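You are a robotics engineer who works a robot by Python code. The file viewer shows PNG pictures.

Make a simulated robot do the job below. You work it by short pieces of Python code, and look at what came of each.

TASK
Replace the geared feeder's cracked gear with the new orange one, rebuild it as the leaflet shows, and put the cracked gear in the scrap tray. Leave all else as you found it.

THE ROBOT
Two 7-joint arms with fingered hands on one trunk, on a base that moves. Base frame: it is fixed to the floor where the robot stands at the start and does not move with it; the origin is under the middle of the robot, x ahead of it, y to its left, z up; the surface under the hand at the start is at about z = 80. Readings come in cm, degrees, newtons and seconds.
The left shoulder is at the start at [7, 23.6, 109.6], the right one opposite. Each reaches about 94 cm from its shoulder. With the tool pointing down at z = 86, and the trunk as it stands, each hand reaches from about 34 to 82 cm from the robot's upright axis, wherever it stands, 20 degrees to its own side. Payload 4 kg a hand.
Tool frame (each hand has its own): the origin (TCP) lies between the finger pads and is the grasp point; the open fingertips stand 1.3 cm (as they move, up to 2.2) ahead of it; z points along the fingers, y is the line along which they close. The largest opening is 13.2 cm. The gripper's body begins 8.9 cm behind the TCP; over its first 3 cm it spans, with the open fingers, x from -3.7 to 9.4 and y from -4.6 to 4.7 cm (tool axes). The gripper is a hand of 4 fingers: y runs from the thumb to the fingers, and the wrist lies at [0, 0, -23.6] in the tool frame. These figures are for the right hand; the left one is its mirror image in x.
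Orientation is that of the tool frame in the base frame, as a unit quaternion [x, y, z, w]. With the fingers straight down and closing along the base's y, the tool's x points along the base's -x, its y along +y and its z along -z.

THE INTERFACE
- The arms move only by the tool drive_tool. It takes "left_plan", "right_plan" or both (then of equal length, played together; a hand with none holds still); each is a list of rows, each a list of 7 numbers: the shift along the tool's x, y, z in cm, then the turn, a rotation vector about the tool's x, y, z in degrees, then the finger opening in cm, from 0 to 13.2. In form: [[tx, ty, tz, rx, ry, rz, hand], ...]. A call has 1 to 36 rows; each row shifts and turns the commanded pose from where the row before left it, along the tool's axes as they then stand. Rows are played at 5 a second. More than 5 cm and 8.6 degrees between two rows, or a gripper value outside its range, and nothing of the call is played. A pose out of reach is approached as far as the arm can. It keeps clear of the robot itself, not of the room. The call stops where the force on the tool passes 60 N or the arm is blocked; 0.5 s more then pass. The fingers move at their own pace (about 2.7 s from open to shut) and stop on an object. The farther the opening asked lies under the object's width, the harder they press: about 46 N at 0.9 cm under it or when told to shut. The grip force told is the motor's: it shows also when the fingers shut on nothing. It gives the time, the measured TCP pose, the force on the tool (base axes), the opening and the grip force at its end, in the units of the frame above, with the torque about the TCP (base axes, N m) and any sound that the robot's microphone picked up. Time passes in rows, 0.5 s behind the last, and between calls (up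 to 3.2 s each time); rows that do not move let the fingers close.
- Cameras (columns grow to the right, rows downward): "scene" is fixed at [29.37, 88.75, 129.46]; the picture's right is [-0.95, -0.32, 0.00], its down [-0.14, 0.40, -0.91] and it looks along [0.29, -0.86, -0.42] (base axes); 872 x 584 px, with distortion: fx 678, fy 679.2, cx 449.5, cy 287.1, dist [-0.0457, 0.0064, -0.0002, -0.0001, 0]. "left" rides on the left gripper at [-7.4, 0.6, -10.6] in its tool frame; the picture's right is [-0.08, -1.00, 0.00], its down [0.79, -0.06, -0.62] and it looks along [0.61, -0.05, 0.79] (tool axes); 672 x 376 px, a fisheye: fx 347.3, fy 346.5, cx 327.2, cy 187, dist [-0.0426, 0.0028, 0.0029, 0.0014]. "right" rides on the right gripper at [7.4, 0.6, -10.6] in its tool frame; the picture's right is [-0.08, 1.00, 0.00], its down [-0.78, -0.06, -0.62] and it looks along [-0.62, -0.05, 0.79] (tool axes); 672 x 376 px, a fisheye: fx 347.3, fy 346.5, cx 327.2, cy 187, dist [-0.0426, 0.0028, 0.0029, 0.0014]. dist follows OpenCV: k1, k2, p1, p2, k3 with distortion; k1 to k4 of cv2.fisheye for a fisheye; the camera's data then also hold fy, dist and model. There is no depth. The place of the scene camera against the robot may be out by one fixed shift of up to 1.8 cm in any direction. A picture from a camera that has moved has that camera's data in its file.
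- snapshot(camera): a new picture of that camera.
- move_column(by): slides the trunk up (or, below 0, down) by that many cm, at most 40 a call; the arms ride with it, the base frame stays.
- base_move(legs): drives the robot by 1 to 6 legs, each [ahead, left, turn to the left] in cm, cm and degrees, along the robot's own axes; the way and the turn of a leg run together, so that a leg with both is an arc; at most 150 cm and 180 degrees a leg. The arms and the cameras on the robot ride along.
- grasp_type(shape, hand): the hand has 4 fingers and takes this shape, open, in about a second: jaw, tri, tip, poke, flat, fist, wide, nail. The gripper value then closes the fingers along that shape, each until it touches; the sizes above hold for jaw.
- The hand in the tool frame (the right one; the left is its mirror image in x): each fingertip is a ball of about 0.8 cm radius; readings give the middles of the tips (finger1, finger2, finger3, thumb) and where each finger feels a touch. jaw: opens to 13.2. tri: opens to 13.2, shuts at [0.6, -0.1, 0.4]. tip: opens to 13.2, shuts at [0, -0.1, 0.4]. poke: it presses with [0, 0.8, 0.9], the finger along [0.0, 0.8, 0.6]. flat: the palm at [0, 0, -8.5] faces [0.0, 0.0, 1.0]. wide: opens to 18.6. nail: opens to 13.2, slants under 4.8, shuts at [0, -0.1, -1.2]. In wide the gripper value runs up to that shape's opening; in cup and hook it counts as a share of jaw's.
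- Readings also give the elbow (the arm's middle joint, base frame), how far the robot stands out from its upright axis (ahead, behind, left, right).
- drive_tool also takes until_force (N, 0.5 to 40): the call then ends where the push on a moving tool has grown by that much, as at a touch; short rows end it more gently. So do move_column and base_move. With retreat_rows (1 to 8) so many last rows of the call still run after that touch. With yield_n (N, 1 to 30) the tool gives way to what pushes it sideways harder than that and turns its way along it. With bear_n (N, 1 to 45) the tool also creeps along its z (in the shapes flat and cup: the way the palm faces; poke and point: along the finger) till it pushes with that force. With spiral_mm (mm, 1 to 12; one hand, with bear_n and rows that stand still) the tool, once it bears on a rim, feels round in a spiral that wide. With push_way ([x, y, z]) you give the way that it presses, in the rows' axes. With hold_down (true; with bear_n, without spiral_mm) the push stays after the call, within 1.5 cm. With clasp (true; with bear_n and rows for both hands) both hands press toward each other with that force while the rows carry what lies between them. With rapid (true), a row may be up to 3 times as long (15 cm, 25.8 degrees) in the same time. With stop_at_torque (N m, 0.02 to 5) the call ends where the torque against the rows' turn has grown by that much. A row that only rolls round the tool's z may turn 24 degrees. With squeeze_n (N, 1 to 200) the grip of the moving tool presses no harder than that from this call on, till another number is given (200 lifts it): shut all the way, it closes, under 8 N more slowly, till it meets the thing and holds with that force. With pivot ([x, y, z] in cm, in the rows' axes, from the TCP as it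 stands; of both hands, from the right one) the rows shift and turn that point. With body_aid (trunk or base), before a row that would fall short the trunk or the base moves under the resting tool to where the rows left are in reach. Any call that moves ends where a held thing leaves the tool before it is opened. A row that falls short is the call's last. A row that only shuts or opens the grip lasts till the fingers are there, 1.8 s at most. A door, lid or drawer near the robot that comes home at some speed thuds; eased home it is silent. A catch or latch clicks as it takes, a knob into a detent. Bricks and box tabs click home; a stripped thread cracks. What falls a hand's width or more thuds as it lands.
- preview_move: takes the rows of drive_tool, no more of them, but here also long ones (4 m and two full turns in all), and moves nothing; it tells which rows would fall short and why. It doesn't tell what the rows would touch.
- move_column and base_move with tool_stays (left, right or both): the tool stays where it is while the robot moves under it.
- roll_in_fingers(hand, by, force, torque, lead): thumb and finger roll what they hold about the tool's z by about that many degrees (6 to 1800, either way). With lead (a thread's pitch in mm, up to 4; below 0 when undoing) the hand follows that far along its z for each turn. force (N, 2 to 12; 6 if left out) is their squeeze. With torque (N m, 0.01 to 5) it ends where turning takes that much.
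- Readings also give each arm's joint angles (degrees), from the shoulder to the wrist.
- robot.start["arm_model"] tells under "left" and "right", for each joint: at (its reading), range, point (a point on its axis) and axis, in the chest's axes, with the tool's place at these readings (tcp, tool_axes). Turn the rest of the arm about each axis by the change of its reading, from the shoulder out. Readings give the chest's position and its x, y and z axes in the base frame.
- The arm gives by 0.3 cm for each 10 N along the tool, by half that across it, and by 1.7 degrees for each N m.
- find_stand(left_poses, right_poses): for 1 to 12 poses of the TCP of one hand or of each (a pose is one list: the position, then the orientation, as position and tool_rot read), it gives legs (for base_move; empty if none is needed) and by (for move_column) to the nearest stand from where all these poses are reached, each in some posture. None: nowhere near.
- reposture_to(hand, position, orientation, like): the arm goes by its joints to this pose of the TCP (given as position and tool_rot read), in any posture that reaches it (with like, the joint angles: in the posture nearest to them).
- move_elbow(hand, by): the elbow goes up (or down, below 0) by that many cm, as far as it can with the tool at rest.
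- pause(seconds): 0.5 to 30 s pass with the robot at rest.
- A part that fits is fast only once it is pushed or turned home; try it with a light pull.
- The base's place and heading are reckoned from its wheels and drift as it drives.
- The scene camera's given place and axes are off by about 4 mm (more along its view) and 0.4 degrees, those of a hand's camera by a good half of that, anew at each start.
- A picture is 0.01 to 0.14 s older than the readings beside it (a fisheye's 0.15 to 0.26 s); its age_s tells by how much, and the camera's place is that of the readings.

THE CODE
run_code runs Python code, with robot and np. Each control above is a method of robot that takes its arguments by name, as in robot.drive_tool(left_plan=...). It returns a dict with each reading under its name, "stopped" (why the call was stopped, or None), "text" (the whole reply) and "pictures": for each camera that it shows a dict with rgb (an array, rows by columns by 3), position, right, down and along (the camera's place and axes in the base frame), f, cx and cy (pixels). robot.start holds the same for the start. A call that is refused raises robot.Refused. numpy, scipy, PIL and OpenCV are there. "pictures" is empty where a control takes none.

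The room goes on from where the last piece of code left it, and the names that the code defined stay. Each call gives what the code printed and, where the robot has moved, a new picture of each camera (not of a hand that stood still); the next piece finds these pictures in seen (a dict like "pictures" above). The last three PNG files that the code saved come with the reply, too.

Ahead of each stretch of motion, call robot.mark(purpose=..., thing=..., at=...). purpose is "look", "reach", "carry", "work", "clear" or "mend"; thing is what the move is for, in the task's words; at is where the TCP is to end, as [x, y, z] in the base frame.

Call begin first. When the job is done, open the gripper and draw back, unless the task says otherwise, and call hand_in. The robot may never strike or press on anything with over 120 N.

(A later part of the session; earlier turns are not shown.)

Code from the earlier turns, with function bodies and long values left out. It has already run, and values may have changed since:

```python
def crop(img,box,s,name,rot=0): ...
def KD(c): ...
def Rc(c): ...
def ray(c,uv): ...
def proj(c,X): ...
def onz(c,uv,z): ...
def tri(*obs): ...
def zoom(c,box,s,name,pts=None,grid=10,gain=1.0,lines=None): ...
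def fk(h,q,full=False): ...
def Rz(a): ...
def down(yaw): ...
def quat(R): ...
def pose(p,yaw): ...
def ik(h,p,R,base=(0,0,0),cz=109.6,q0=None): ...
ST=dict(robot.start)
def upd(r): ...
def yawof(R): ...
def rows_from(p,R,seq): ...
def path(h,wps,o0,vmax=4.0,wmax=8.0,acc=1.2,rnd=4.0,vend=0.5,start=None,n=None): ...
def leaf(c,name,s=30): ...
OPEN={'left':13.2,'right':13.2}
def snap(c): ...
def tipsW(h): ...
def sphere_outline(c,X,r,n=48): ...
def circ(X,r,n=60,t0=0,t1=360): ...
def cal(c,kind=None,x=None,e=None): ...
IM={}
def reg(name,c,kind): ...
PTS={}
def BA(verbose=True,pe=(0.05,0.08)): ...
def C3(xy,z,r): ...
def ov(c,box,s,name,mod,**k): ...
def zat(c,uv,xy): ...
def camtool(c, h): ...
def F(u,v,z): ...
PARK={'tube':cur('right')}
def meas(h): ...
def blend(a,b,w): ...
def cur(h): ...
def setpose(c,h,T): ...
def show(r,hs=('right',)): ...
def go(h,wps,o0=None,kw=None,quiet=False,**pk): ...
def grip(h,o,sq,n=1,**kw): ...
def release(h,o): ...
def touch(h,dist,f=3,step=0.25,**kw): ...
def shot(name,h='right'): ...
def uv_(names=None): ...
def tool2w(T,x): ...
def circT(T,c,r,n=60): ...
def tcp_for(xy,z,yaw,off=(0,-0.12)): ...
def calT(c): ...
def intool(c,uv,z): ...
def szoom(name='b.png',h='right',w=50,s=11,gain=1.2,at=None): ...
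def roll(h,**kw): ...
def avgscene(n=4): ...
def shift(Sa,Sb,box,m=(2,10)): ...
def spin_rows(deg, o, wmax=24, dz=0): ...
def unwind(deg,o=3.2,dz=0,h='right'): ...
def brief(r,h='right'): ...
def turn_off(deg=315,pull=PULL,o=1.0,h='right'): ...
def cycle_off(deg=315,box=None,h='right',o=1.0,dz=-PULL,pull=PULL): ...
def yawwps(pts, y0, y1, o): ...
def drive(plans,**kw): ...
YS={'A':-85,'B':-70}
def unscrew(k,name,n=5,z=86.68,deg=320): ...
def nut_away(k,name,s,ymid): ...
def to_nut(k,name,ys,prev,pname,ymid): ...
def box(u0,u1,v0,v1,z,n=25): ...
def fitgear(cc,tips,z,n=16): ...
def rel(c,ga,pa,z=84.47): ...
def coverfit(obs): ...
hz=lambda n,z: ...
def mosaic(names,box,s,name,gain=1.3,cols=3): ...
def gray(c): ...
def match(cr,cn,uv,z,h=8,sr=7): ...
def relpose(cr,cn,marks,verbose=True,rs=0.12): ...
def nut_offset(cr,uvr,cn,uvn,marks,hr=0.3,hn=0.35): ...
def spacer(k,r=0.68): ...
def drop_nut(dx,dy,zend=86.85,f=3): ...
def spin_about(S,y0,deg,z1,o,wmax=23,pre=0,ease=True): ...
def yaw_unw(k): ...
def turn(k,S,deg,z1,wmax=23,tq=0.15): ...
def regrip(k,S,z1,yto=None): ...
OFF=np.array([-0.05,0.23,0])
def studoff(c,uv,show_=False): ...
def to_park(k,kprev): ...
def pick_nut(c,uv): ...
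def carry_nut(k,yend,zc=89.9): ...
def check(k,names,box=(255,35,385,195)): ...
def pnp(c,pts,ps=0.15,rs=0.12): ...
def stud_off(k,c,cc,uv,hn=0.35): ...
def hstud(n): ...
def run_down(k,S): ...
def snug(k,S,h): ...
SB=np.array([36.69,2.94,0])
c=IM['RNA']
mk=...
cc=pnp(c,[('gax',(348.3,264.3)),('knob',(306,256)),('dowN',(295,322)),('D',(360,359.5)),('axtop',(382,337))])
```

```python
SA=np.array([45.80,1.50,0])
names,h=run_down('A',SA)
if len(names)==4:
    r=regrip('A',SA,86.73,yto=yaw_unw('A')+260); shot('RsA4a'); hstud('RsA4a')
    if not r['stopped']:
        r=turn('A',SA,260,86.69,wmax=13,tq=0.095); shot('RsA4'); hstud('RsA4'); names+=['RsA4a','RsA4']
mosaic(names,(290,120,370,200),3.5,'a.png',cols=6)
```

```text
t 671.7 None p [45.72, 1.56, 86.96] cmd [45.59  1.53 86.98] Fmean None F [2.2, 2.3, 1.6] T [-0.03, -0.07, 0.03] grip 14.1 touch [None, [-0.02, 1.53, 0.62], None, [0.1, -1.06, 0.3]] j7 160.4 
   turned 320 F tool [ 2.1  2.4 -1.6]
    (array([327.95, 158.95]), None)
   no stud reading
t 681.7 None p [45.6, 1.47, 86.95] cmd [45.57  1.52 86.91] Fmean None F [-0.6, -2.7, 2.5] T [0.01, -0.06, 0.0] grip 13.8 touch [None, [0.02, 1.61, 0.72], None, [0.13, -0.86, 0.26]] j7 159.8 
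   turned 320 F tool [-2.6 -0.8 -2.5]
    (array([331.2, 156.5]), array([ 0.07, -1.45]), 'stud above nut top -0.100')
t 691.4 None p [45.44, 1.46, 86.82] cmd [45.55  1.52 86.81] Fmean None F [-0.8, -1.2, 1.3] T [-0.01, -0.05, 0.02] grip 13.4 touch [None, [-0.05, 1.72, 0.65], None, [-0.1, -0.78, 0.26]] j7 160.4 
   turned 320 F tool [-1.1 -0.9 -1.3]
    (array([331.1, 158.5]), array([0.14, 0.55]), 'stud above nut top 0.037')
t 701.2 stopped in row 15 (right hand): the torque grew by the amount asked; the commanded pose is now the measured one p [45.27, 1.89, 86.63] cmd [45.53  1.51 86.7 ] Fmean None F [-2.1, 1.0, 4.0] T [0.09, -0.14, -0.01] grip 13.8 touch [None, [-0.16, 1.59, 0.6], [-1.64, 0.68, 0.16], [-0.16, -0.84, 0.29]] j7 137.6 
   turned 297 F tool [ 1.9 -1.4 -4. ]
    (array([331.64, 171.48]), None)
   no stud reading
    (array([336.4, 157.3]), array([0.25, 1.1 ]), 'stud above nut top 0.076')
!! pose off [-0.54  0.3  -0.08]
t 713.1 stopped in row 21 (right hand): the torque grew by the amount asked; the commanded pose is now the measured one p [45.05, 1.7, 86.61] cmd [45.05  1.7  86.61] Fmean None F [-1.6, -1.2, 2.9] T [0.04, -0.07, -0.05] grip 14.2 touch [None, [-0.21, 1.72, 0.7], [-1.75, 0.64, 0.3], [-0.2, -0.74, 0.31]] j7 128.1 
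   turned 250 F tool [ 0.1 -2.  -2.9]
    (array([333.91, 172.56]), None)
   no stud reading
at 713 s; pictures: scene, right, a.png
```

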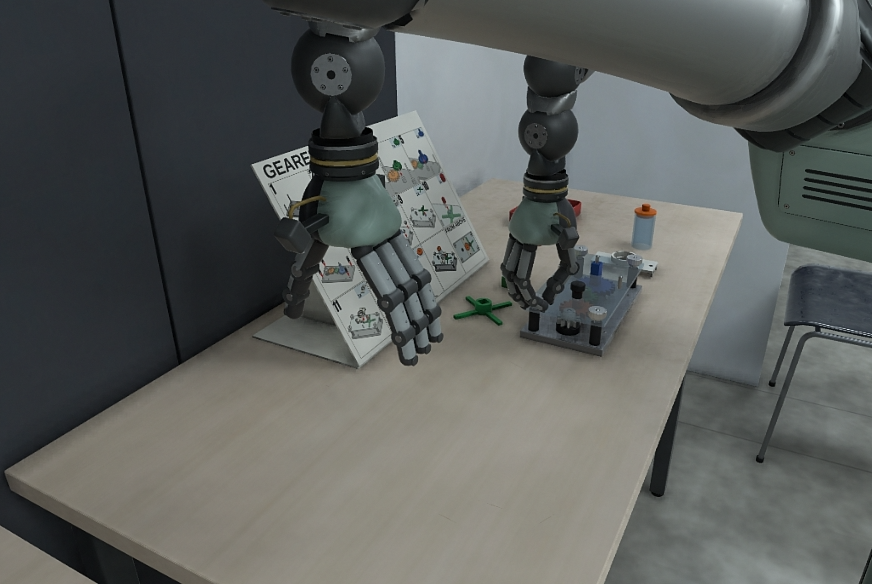

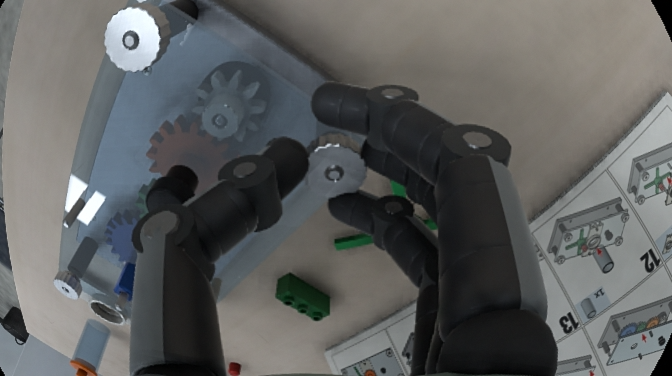

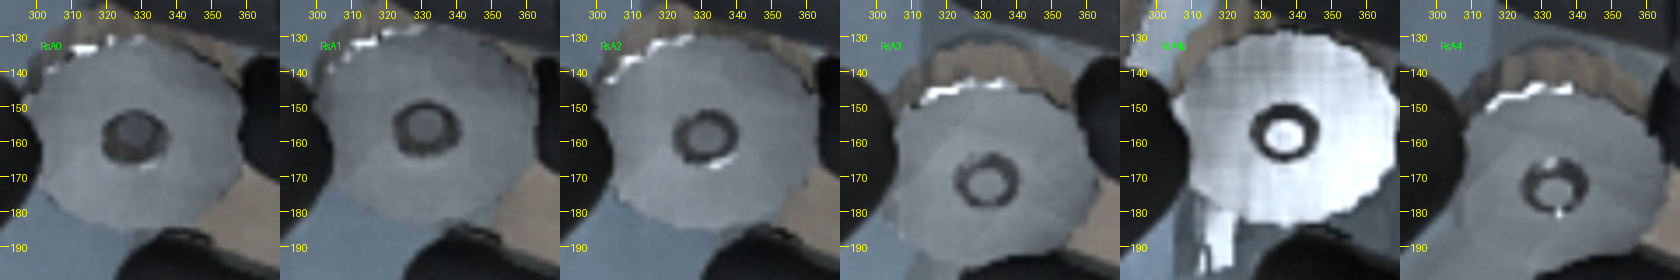

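```python
p,R=cur('right')
robot.mark(purpose='clear',thing='thumb nut',at=[p[0],p[1],90])
r=drive({'right':[[0,0,0,0,0,0,3.6]]}); brief(r); c=shot('RTA')
def avgshot(h='right',n=4):
    a=np.mean([snap(h)['rgb'].astype(float) for i in range(n)],0); return a.astype(np.uint8)
c['rgb']=avgshot()
zoom(c,(312,152,356,196),18,'a.png',gain=1.5,grid=5); zoom(c,(108,18,152,62),18,'b.png',gain=1.0,grid=5)
print(proj(calT(c),PTS['B']+[0,0,.1])-proj(calT(c),PTS['B']),proj(calT(c),PTS['A']+[0,0,.1])-proj(calT(c),PTS['A']))
print(studoff(c,np.array([130.,40])),studoff(c,np.array([334.,173])))
```

```text
t 714.8 None p [45.1, 1.67, 86.64] cmd [45.05  1.7  86.61] Fmean [-0.41, -0.14, 1.81] F [0.7, -0.2, 0.8] T [-0.02, 0.04, 0.01] grip 0.0 touch None j7 128.1 
[-1.36  0.65] [0.04 1.51]
(array([135.9 ,  27.94]), None) (array([334.4, 172.1]), array([-0.14,  1.84]), 'stud above nut top 0.124')
at 715 s; pictures: scene, right, a.png, b.png
```

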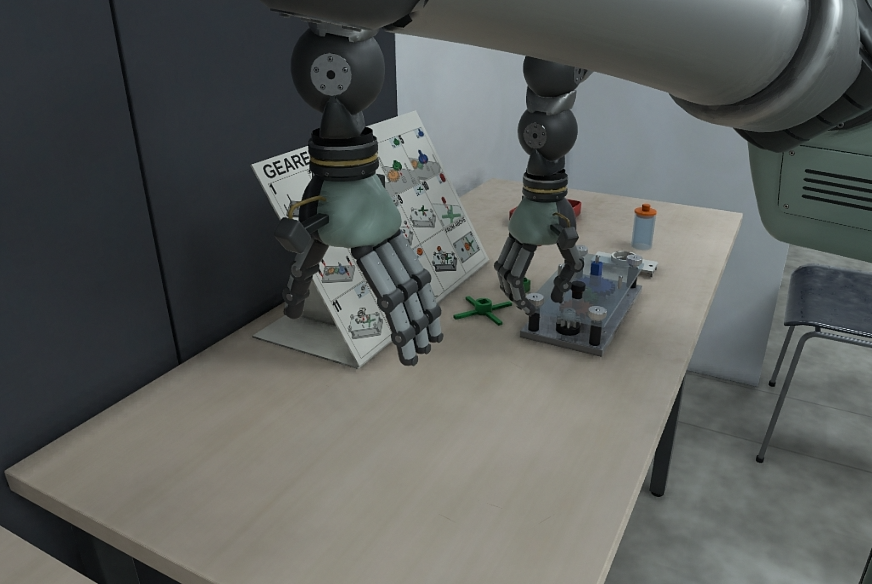

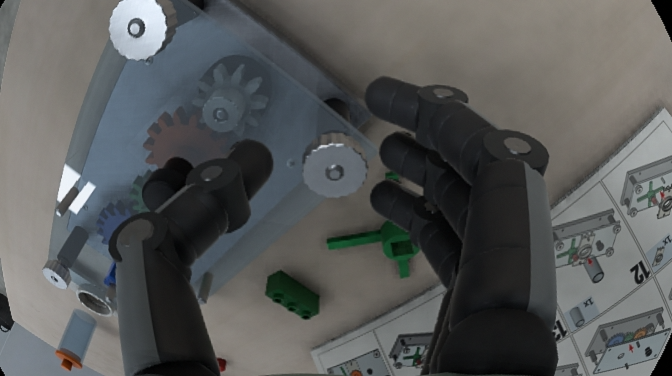

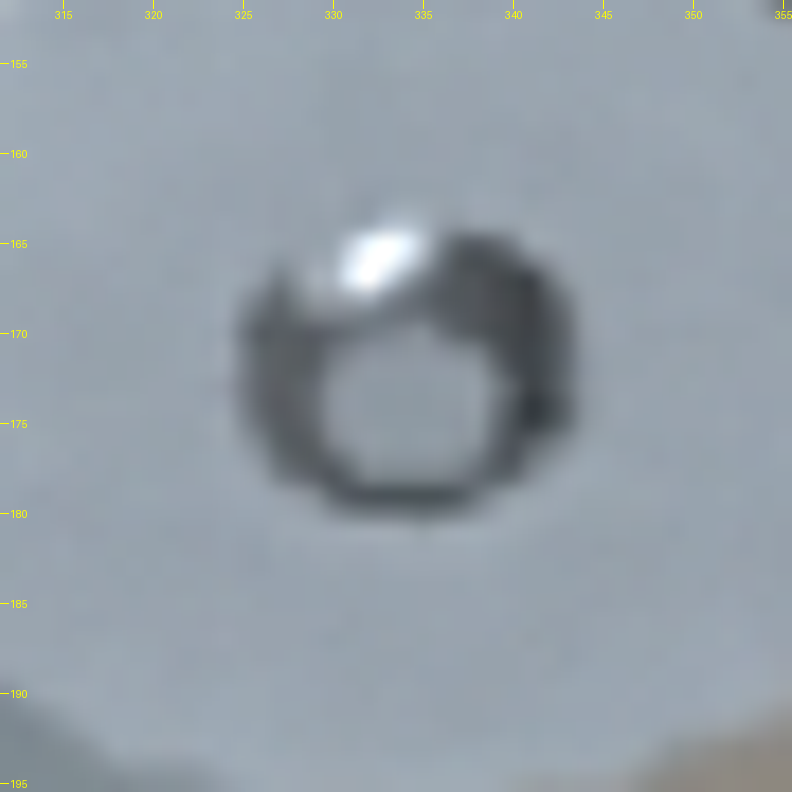

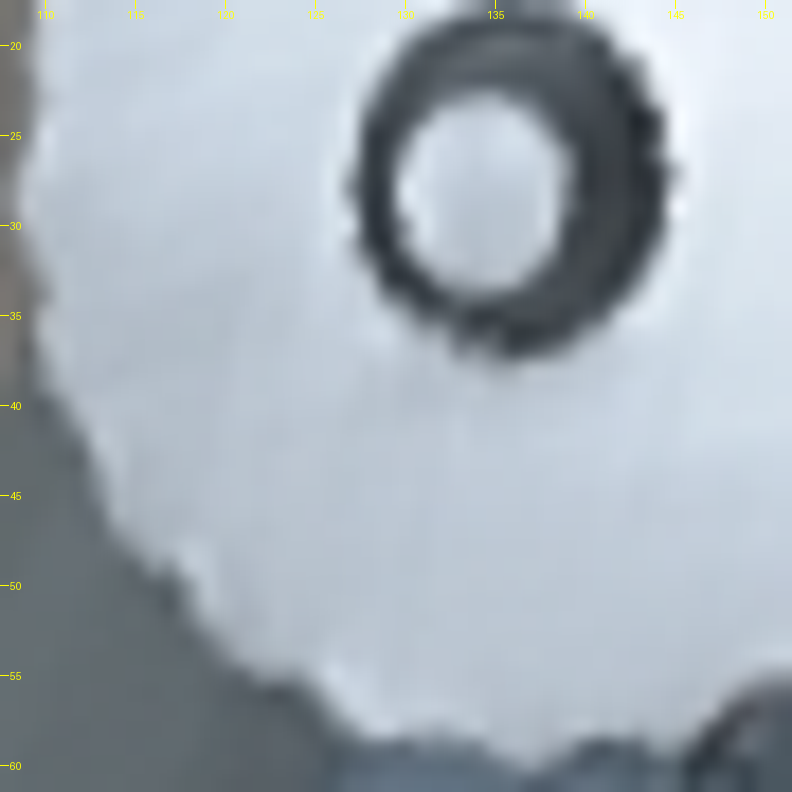

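```python
def studh(c,k):
    cc=calT(c); q=proj(cc,PTS[k]); v=(proj(cc,PTS[k]+[0,0,.1])-q)/0.1
    g=c['rgb'].astype(np.float32).mean(2)
    o=studoff(c,q); o=studoff(c,np.array(o[0],float))
    if o[1] is None: return None
    return np.round(o[0],1),o[1],round(float(o[1]@v/(v@v)),3)
for n in IM:
    c=IM[n]
    if c.get('kind')!='right' or 'tool' not in c: continue
    q=proj(calT(c),PTS['B']); dist=np.linalg.norm(PTS['B']-c['position'])
    if 16<q[0]<655 and 16<q[1]<360 and dist<16:
        try: print(n,round(dist,1),studh(c,'B'))
        except Exception as e: pass
```

```text
R25 15.3 None
R26 15.3 (array([104.6, 134.1]), array([-2.57, -0.08]), 0.102)
R27 15.3 (array([107.8, 133.6]), array([-3.28,  0.03]), 0.137)
R29 15.4 None
R35 14.4 None
R36 13.5 None
RLB 15.7 None
RNB 14.6 None
R69 13.5 None
RsB0 13.4 None
RsB1 13.3 None
RsB2 13.1 (array([331.4, 157.9]), array([-0.35,  3.04]), 0.21)
RsB3 13.1 (array([332. , 159.1]), array([-0.08,  1.62]), 0.11)
RsB4 13.1 None
RsB5 13.2 None
RTB 13.2 None
RsA0 15.4 None
RsA1 15.2 None
RsA2 15.1 None
RsA3 13.4 (array([128.7,  45.7]), array([-6.78, -9.85]), 0.032)
RsA4 12.6 (array([130.4,  40. ]), array([-1.47,  0.59]), 0.105)
RTA 12.6 (array([135.8,  27.7]), array([-1.61,  0.49]), 0.11)
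at 715 s; pictures: none, as the robot has not moved
```

```python
for k in 'DC':
  for n in IM:
    c=IM[n]
    if c.get('kind')!='right' or 'tool' not in c: continue
    q=proj(calT(c),PTS[k]); dist=np.linalg.norm(PTS[k]-c['position'])
    if 16<q[0]<655 and 16<q[1]<360 and dist<20:
        try:
            s=studh(c,k)
            if s: print(k,n,round(dist,1),s)
        except Exception as e: pass
mosaic(['R26','RsA4','RTA'],(85,5,165,160),6,'a.png',gain=1.1)
```

```text
D RhD 14.4 (array([324.3, 139.7]), array([-0.18,  1.21]), 0.101)
D R67 13.4 (array([328.3, 159.6]), array([-0.29, -2.52]), -0.179)
D Rt0 13.3 (array([329.4, 162.2]), array([-0.08, -1.33]), -0.092)
D Rt1 13.1 (array([329.6, 161.4]), array([0.  , 0.02]), 0.001)
D Rt2 13.1 (array([330. , 162.1]), array([-0.07,  1.18]), 0.081)
D Rt3a 13.1 (array([333.9, 159.9]), array([-0.14,  1.09]), 0.074)
D Rt3 13.1 (array([332.8, 162.3]), array([-0.1 ,  1.96]), 0.133)
D RTD 13.0 (array([330.9, 161.3]), array([0.05, 1.9 ]), 0.129)
D RsC3 16.9 (array([176.3, 214.8]), array([-16.11,  -0.66]), 0.461)
D RsC4 14.6 (array([108.4, 116.2]), array([-1.56,  1.48]), 0.13)
D RTC 14.6 (array([108.3, 114. ]), array([-1.28,  1.26]), 0.109)
C R15 16.9 (array([164.4,  94.2]), array([-1.42,  0.83]), 0.132)
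C R17 14.6 (array([127.3, 126.7]), array([-3.64,  1.16]), 0.204)
C R19 17.4 (array([160.8,  92.5]), array([0.33, 2.  ]), 0.104)
C RhC 14.5 (array([323. , 135.2]), array([-0.06,  1.25]), 0.106)
C RLC 15.7 (array([339. , 109.4]), array([5.15, 7.06]), 0.701)
C RhD 16.6 (array([514.4, 115.2]), array([4.72, 6.67]), 0.567)
C Rt0 15.7 (array([529.3, 134.8]), array([ 1.28, -9.79]), -0.407)
C Rt1 15.6 (array([528.9, 137. ]), array([-7.24, -0.43]), -0.312)
C Rt2 15.7 (array([531.4, 137.7]), array([ 6.87, 13.74]), 0.909)
C Rt3 15.6 (array([533.3, 136.6]), array([-8.13, -4.96]), -0.553)
C RPC 17.1 (array([501.2, 308.8]), array([11.93,  3.17]), 0.385)
C RNC 14.7 (array([335.5, 120. ]), array([-7.91,  4.39]), 0.377)
C RsC0 13.3 (array([328.2, 158. ]), array([-2.74, -2.78]), -0.202)
C RsC1 13.2 (array([331.6, 161. ]), array([ 0.06, -1.33]), -0.093)
C RsC2 13.1 (array([331.2, 161.8]), array([-0.16, -0.08]), -0.006)
C RsC3 13.0 (array([332.4, 162. ]), array([-0.26,  1.09]), 0.074)
C RsC4 13.0 (array([330.7, 162.1]), array([-0.39,  1.54]), 0.105)
at 715 s; pictures: a.png
```

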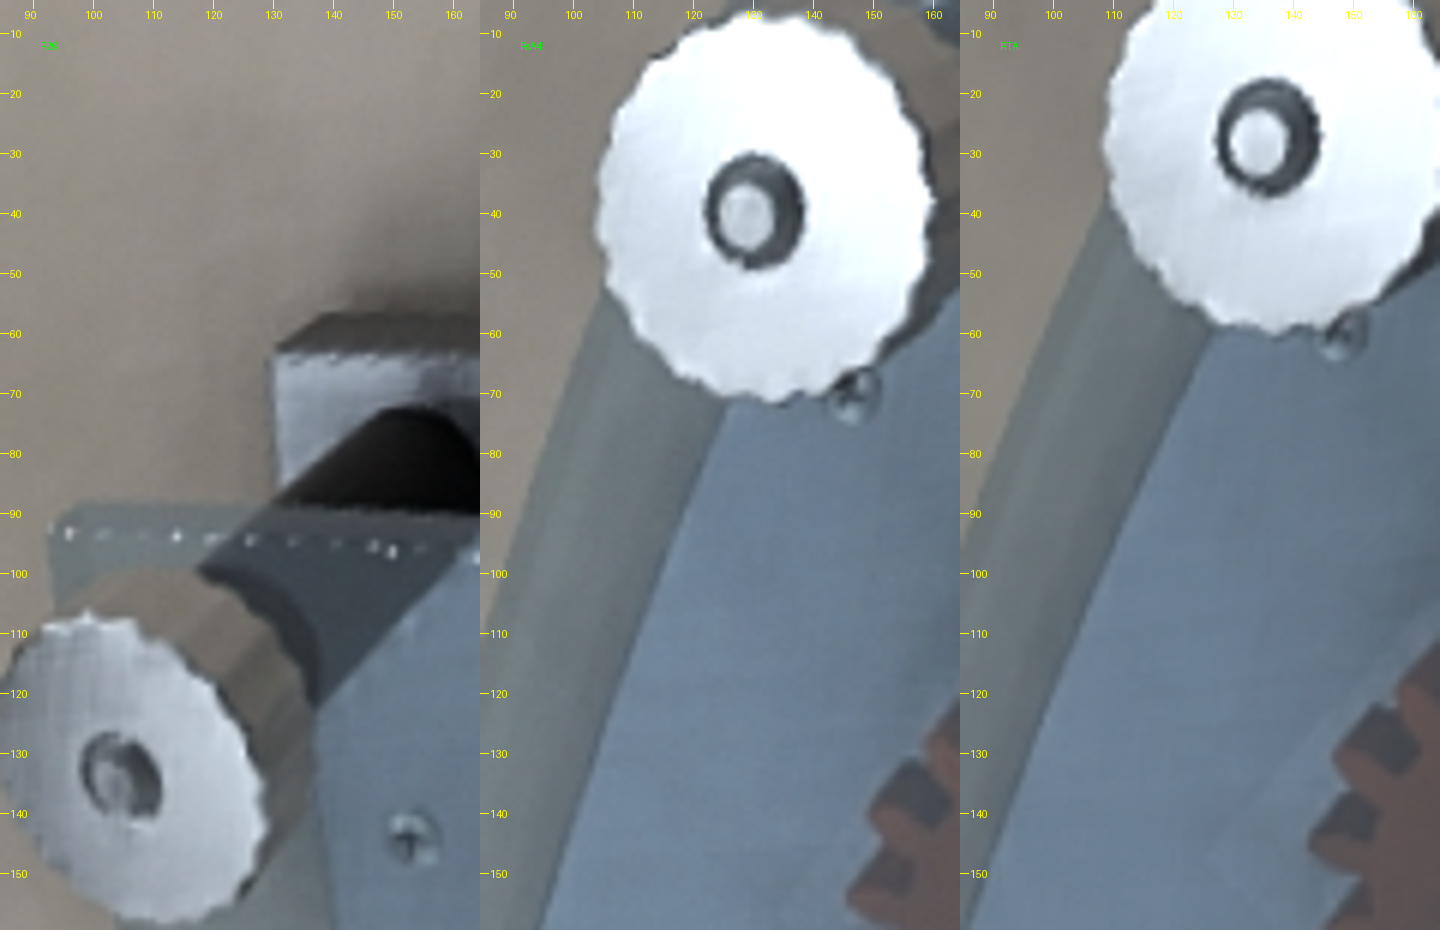

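```python
p,R=cur('right'); y0=yaw_unw('A'); y1=110
g=np.r_[SB[:2],87.9]-down(y1)@OFF
robot.mark(purpose='mend',thing='thumb nut',at=[g[0],g[1],86.75])
wps=[(p+[0,0,2.8],down(y0+20),3.5),(g+[0,0,1.5],down(y1-10),3.4),(g,down(y1),3.3,1.0)]
rows=path('right',wps,3.6,wmax=18,vmax=3,rnd=1.5,vend=0.4); t=robot.preview_move(right_plan=rows)['text'].split('\n')[0]; print(len(rows),t)
if t.startswith('every'):
    r=drive({'right':rows},rapid=True); r=upd(robot.pause(seconds=0.5)); brief(r)
    c=shot('R71'); c['rgb']=avgshot(); zoom(c,(290,105,370,185),11,'a.png',gain=1.6,grid=5); print(studh(c,'B'))
```

```text
12 every row is in reach
t 718.2 None p [37.07, 2.97, 87.94] cmd [36.98  2.97 87.9 ] Fmean [-0.4, 0.07, 0.02] F [0.2, -0.4, 0.4] T [-0.01, 0.02, 0.01] grip 0.1 touch None j7 -15.3 
None
at 718 s; pictures: scene, right, a.png
```

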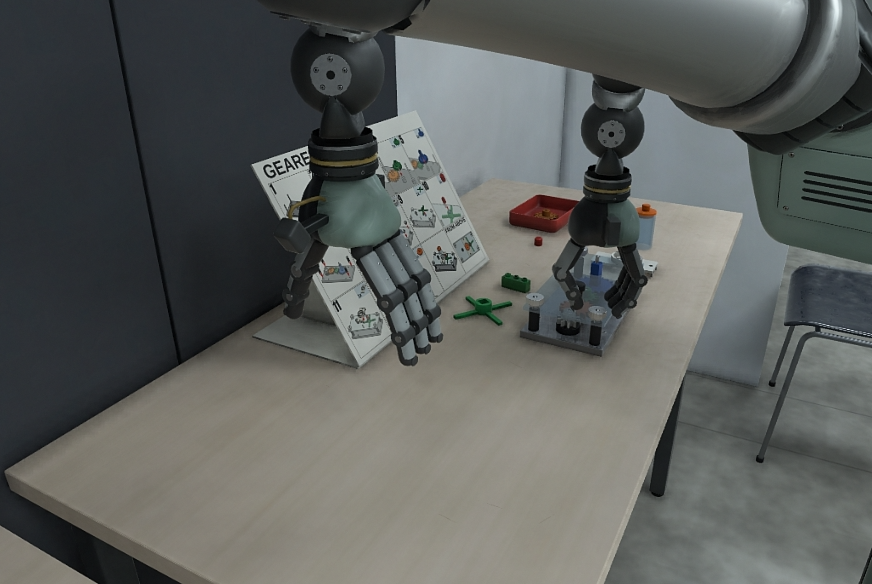

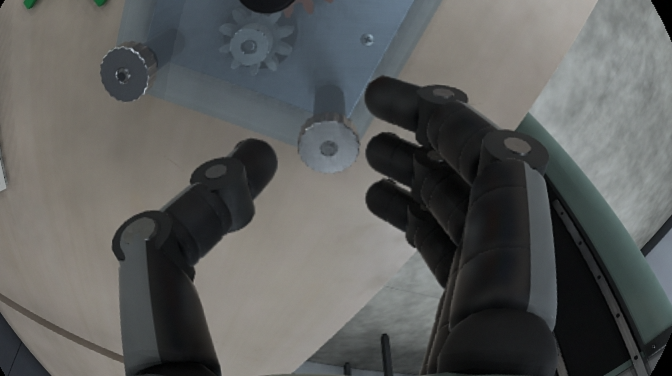

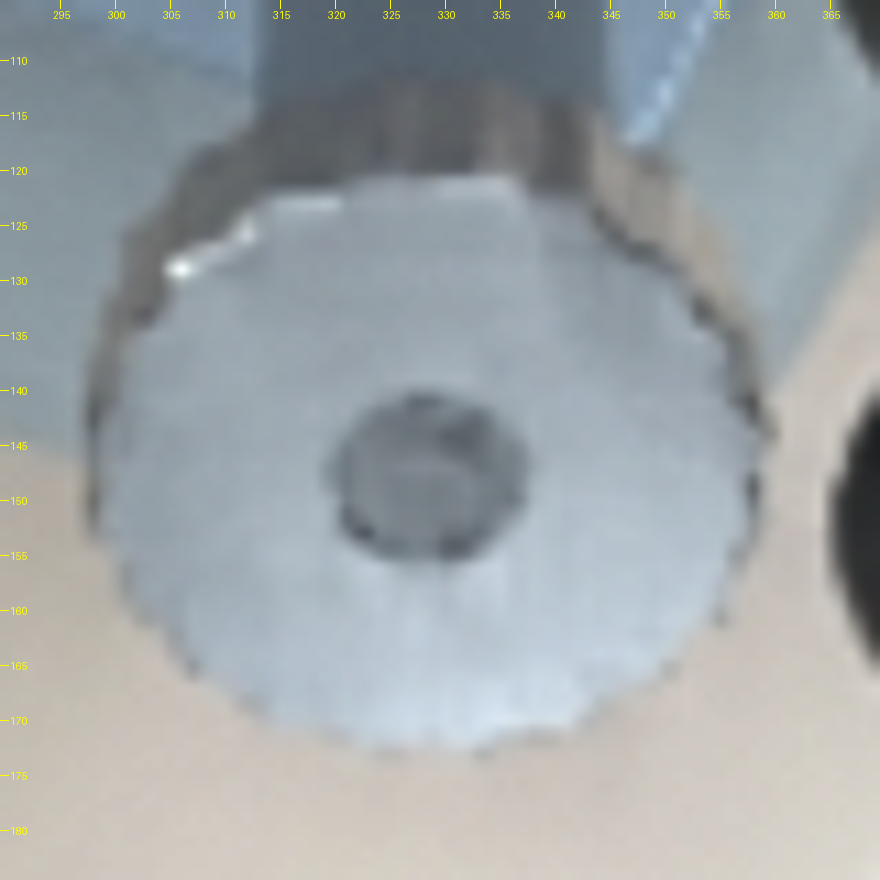

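```python
d=intool(c,(328.3,148),86.43); print(d)
p,R=cur('right'); g=p+R@np.array([d[0]-0.04,d[1]-0.25,0]); g[2]=86.76
r=go('right',[(g+[0,0,0.5],R,3.2),(g,R,3.2)],vmax=0.7,rnd=0.4,vend=0.3,kw=dict(until_force=3),quiet=True); brief(r)
r=drive({'right':[[0,0,0,0,0,0,1.0]]*3},squeeze_n=14)
if ST['right_finger_force']<8: r=upd(robot.pause(seconds=0.6))
brief(r); shot('R72')
S=cur('right')[0]+cur('right')[1]@OFF; y0=yaw_unw('B')
r=drive({'right':spin_about(S,y0,-96,86.74,1.0,7.5)},stop_at_torque=0.11); brief(r); print('turned',y0-yaw_unw('B')); shot('R73')
mosaic(['R72','R73'],(290,120,370,200),9,'a.png',gain=1.6)
```

```text
[-0.32  0.23  1.47]
t 719.1 None p [36.99, 3.3, 86.8] cmd [36.91  3.31 86.77] Fmean None F [-0.1, -0.2, -0.1] T [0.01, 0.03, -0.03] grip 0.1 touch None j7 -15.3 
t 720.5 None p [37.19, 3.32, 86.57] cmd [36.91  3.31 86.77] Fmean [-0.08, 0.31, 0.08] F [1.6, 2.0, -0.5] T [0.01, 0.07, -0.04] grip 14.2 touch [None, [0.16, 1.6, 0.64], None, [0.11, -0.86, 0.27]] j7 -15.3 
t 723.5 stopped in row 10 (right hand): the torque grew by the amount asked; the commanded pose is now the measured one p [37.24, 2.96, 86.72] cmd [36.92  3.05 86.74] Fmean None F [3.5, 1.4, -0.3] T [0.01, 0.03, 0.07] grip 13.9 touch [None, [0.06, 1.49, 0.55], None, [0.11, -0.93, 0.28]] j7 46.1 
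turned 63.535323934000665
at 724 s; pictures: scene, right, a.png
```

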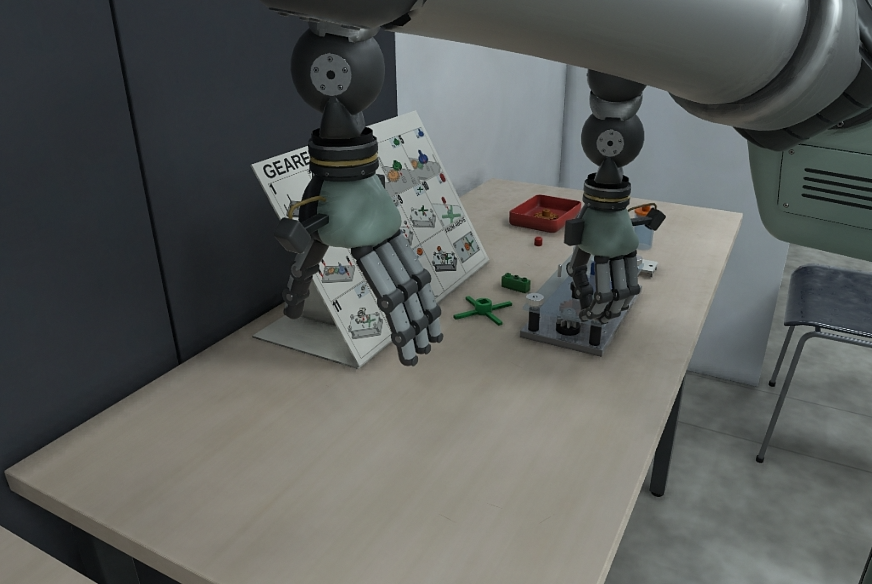

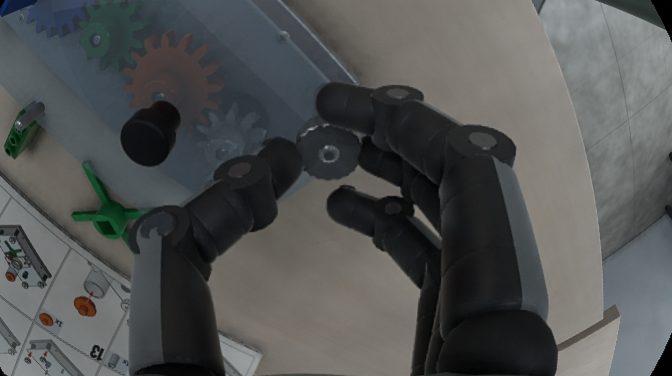

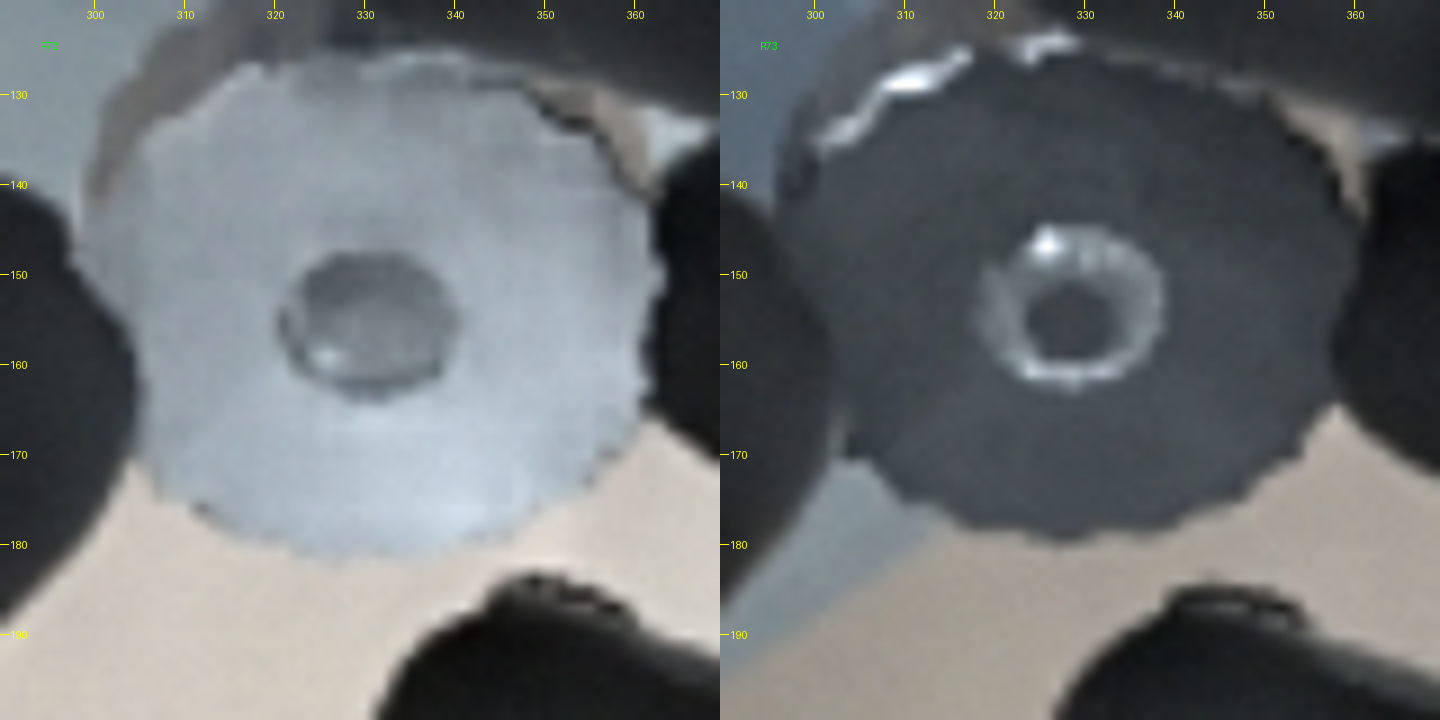

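```python
c=IM['RNC']; cc=calT(c)
def sq(cc,uvs,z):
    P=onz(cc,np.array(uvs,float),z)[:,:2]; ce=P.mean(0); e=np.roll(P,-1,0)-P
    a=np.arctan2(e[:,1],e[:,0]); return np.round(ce,2),np.round(np.linalg.norm(e,axis=1),2),round(np.degrees(np.angle(np.exp(4j*a).sum()))/4,1),np.round((np.degrees(a)+45)%90-45,1)
for z in (86.7,86.9,87.1): print(z,sq(cc,[(144.7,151),(156.3,136),(179.5,146.5),(168,166.3)],z))
for n in ['R15','R16','R17','R18','R19','R20','RR','R21']: print(n,np.round(IM[n]['tool'][0],2),round(yawof(IM[n]['tool'][1]),1),IM[n]['tips'][[1,3]].tolist())
mosaic(['R16','R17','R18','R19','R20','RR'],(190,20,470,280),2,'a.png',gain=1.4)
zoom(IM['R70'],(410,0,590,150),6,'b.png',gain=1.6)
```

```text
86.7 (array([ 38.69, -12.75]), array([1.19, 1.24, 1.42, 1.41]), np.float64(-14.3), array([-23.4,  -4. , -14.5, -15.1]))
86.9 (array([ 38.86, -12.81]), array([1.17, 1.22, 1.39, 1.38]), np.float64(-14.3), array([-23.4,  -4. , -14.5, -15.1]))
87.1 (array([ 39.02, -12.86]), array([1.15, 1.2 , 1.37, 1.36]), np.float64(-14.3), array([-23.4,  -4. , -14.5, -15.1]))
R15 [ 38.81 -12.66  89.8 ] 45.4 [[-0.1, 2.86, 0.61], [0.0, -3.13, 0.42]]
R16 [ 38.76 -12.53  86.83] 45.4 [[-0.1, 2.86, 0.61], [0.01, -3.02, 0.46]]
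R17 [ 38.77 -12.53  86.84] 45.4 [[0.04, 1.64, 0.44], [-0.02, -2.22, 0.32]]
R18 [ 38.77 -12.54  86.82] 45.4 [[0.04, 1.64, 0.44], [-0.02, -2.22, 0.32]]
R19 [ 38.76 -12.56  90.41] 45.4 [[0.03, 1.61, 0.46], [-0.02, -2.22, 0.32]]
R20 [55.02 -3.52 81.68] 20.2 [[0.01, 1.55, 0.51], [-0.02, -2.22, 0.32]]
RR [54.99 -3.53 81.68] 20.2 [[-0.02, 2.69, 0.58], [-0.03, -2.88, 0.46]]
R21 [45.74  1.71 88.67] 14.9 [[-0.02, 2.69, 0.58], [-0.03, -2.88, 0.46]]
at 724 s; pictures: a.png, b.png
```

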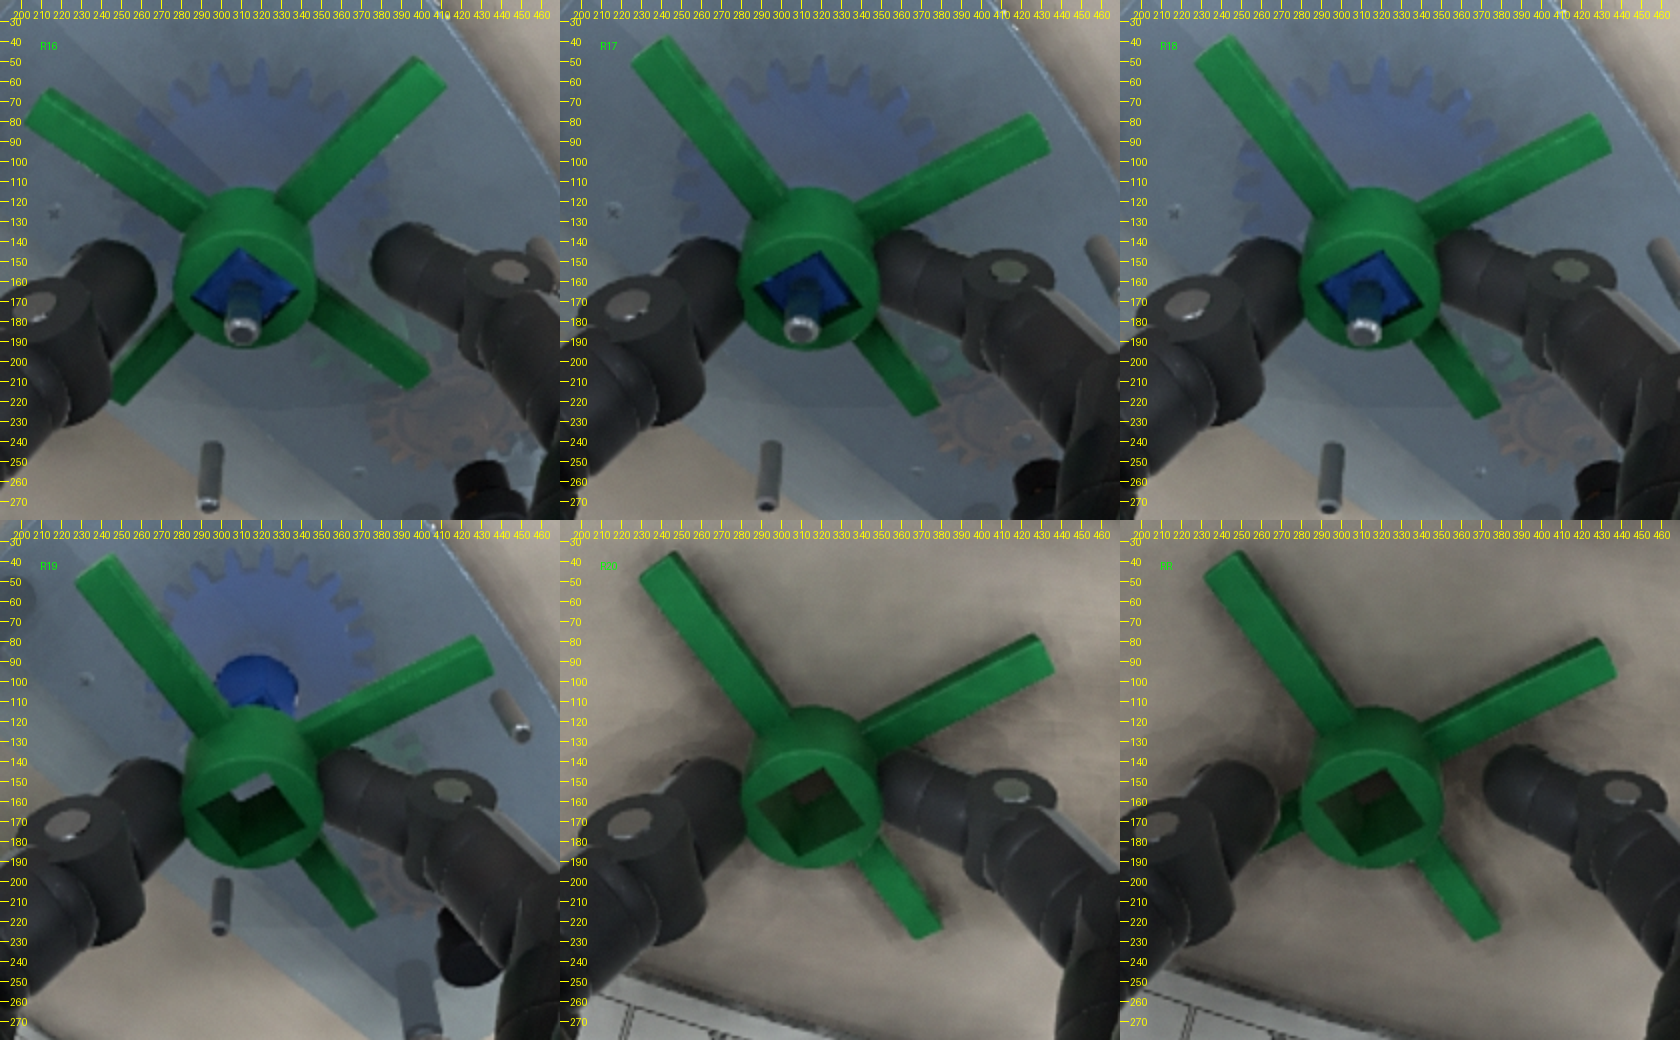

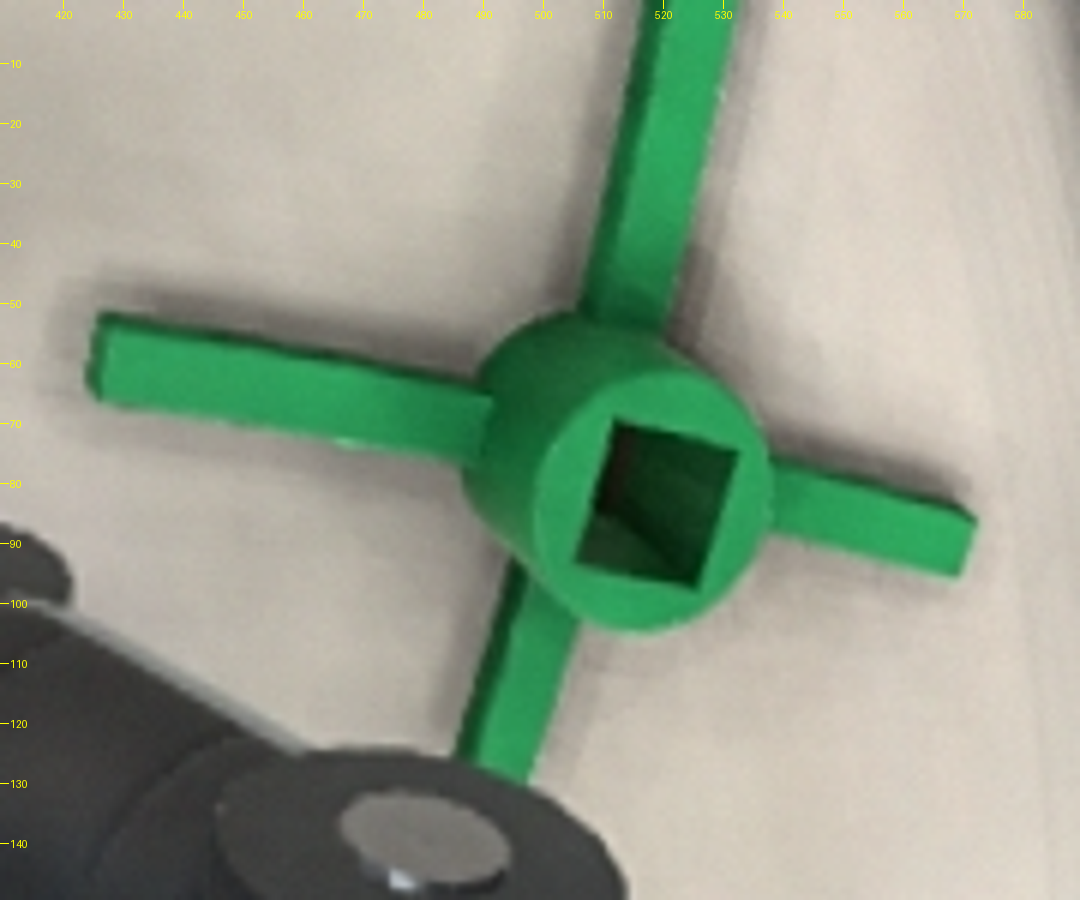

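```python
p,R=cur('right'); P0,R0=PARK['rotor']; R0=down(20.1)
robot.mark(purpose='clear',thing='thumb nut',at=[p[0],p[1],90.5])
r=drive({'right':[[0,0,0,0,0,0,3.5]]}); shot('RTB2')
r=go('right',[(p+[0,0,3],R,3.6),(np.array([44,1,91.5]),down(36),4.8)],vmax=3,acc=1.2,rnd=2,vend=1.2,quiet=True); brief(r)
robot.mark(purpose='reach',thing='green rotor',at=list(P0))
r=upd(robot.grasp_type(shape='tip',hand='right')); OPEN['right']=13.2
rows=path('right',[(P0+[0,0,7],down(22),4.0),(P0+[0,0,2.3],R0,4.0,1.5)],4.0,vmax=2.4,acc=0.8,rnd=3.5,vend=0.4); print(len(rows))
r=drive({'right':rows}); r=upd(robot.pause(seconds=0.5)); show(r)
c=shot('R74'); zoom(c,(200,10,460,250),4,'a.png',gain=1.4)
```

```text
t 726.5 None p [44.24, 0.79, 91.56] cmd [44.05  0.96 91.51] Fmean None F [0.0, -0.4, 0.3] T [0.02, 0.03, 0.0] grip 0.1 touch None j7 45.5 
10
t 730.4 stopped: None
  right [55.09 -3.67 83.95] yaw 20.0 | cmd [55.03 -3.58 83.98] 20.1 [0.08 0.01] F [-0.6, -0.1, 0.6] T [-0.01, 0.01, 0.0] open 4.06 grip 0.0
   q [99.7, 2.0, -121.6, 84.0, -59.4, 12.2, 40.1] tips [[2.3, 10.09, -1.05], [0.0, 2.75, 0.48], [-2.34, 10.28, -1.36], [0.06, -3.09, 0.43]]
    right_mean force [0.16, 0.02, 0.06]
at 730 s; pictures: scene, right, a.png
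```

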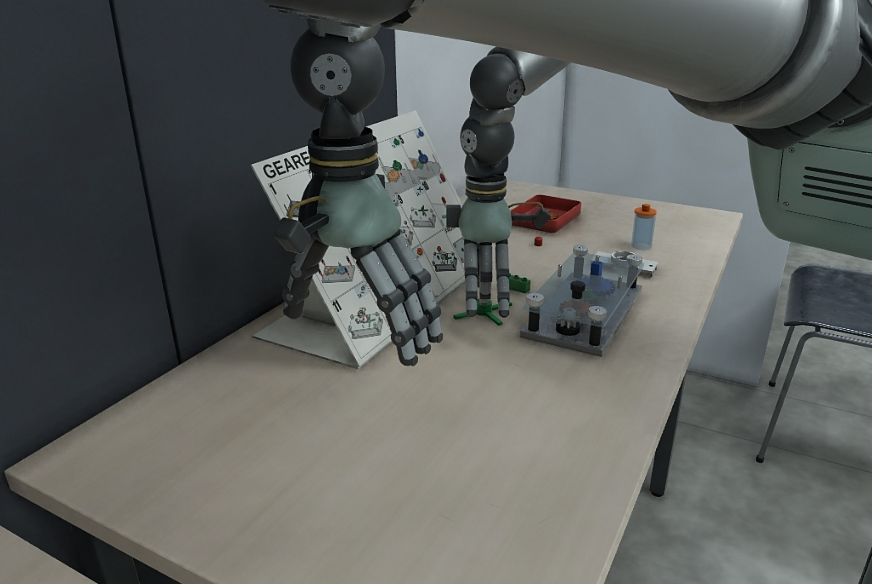

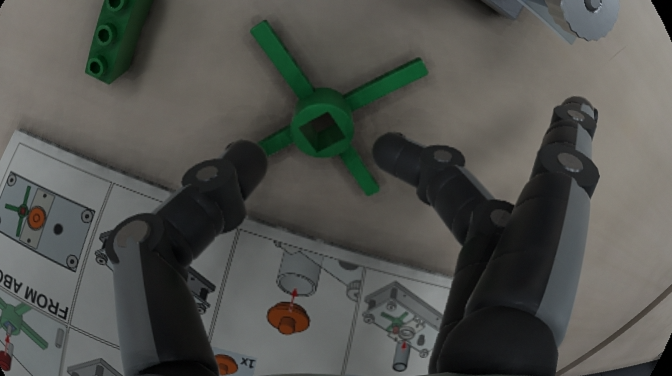

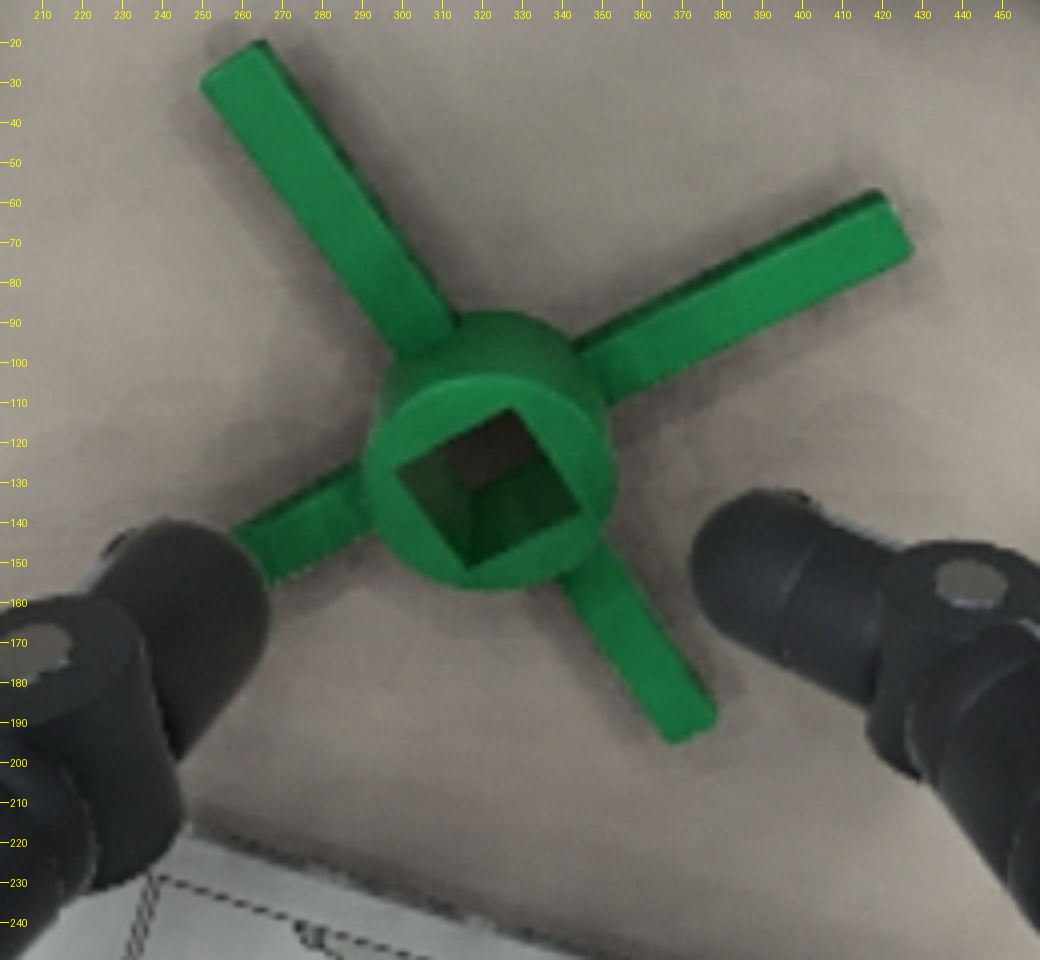

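```python
c=IM['R74']; s=sq(calT(c),[(298.3,127),(327.5,111.3),(345,137),(316.7,152)],81.8); print(s)
d=(np.r_[s[0],81.8]-c['tool'][0])@c['tool'][1]; ref=intool(IM['R20'],(315.5,165),81.8); print(d,ref)
p,R=cur('right'); g=p+R@np.array([d[0]+0.02,d[1]-ref[1],0]); g[2]=81.69
r=go('right',[(g+[0,0,0.9],R,3.8),(g,R,3.8)],vmax=0.9,rnd=0.6,vend=0.3,kw=dict(until_force=3),quiet=True); brief(r)
r=drive({'right':[[0,0,0,0,0,0,1.0]]*3},squeeze_n=10); show(r)
c=shot('R75'); mosaic(['R20','R75'],(200,10,460,250),3,'a.png',gain=1.4)
```

```text
(array([55.02, -3.63]), array([1.43, 1.44, 1.44, 1.47]), np.float64(-42.7), array([-43.2, -42.6, -41.9, -43.1]))
[ 0.04 -0.01  2.2 ] [-0.05 -0.23 -0.12]
t 731.7 None p [55.12, -3.46, 81.63] cmd [54.93 -3.41 81.68] Fmean None F [0.7, 0.0, -0.3] T [0.04, 0.0, 0.03] grip 0.0 touch None j7 39.6 
t 733.4 stopped: None
  right [55.16 -3.45 81.68] yaw 20.0 | cmd [54.93 -3.41 81.68] 20.1 [0.12 0.02] F [0.0, -0.2, -0.6] T [0.02, -0.01, 0.0] open 2.26 grip 9.4
   q [97.1, 1.1, -122.5, 82.4, -58.2, 10.6, 39.6] tips [[2.37, 8.29, 0.19], [-0.01, 1.74, 0.49], [-2.28, 8.41, 0.16], [0.01, -1.96, 0.31]]
    right_mean force [-0.15, -0.02, 0.04]
    right_touch [None, [-0.07, 1.33, 0.69], None, [0.02, -1.43, 0.55]]
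at 733 s; pictures: scene, right, a.png
```

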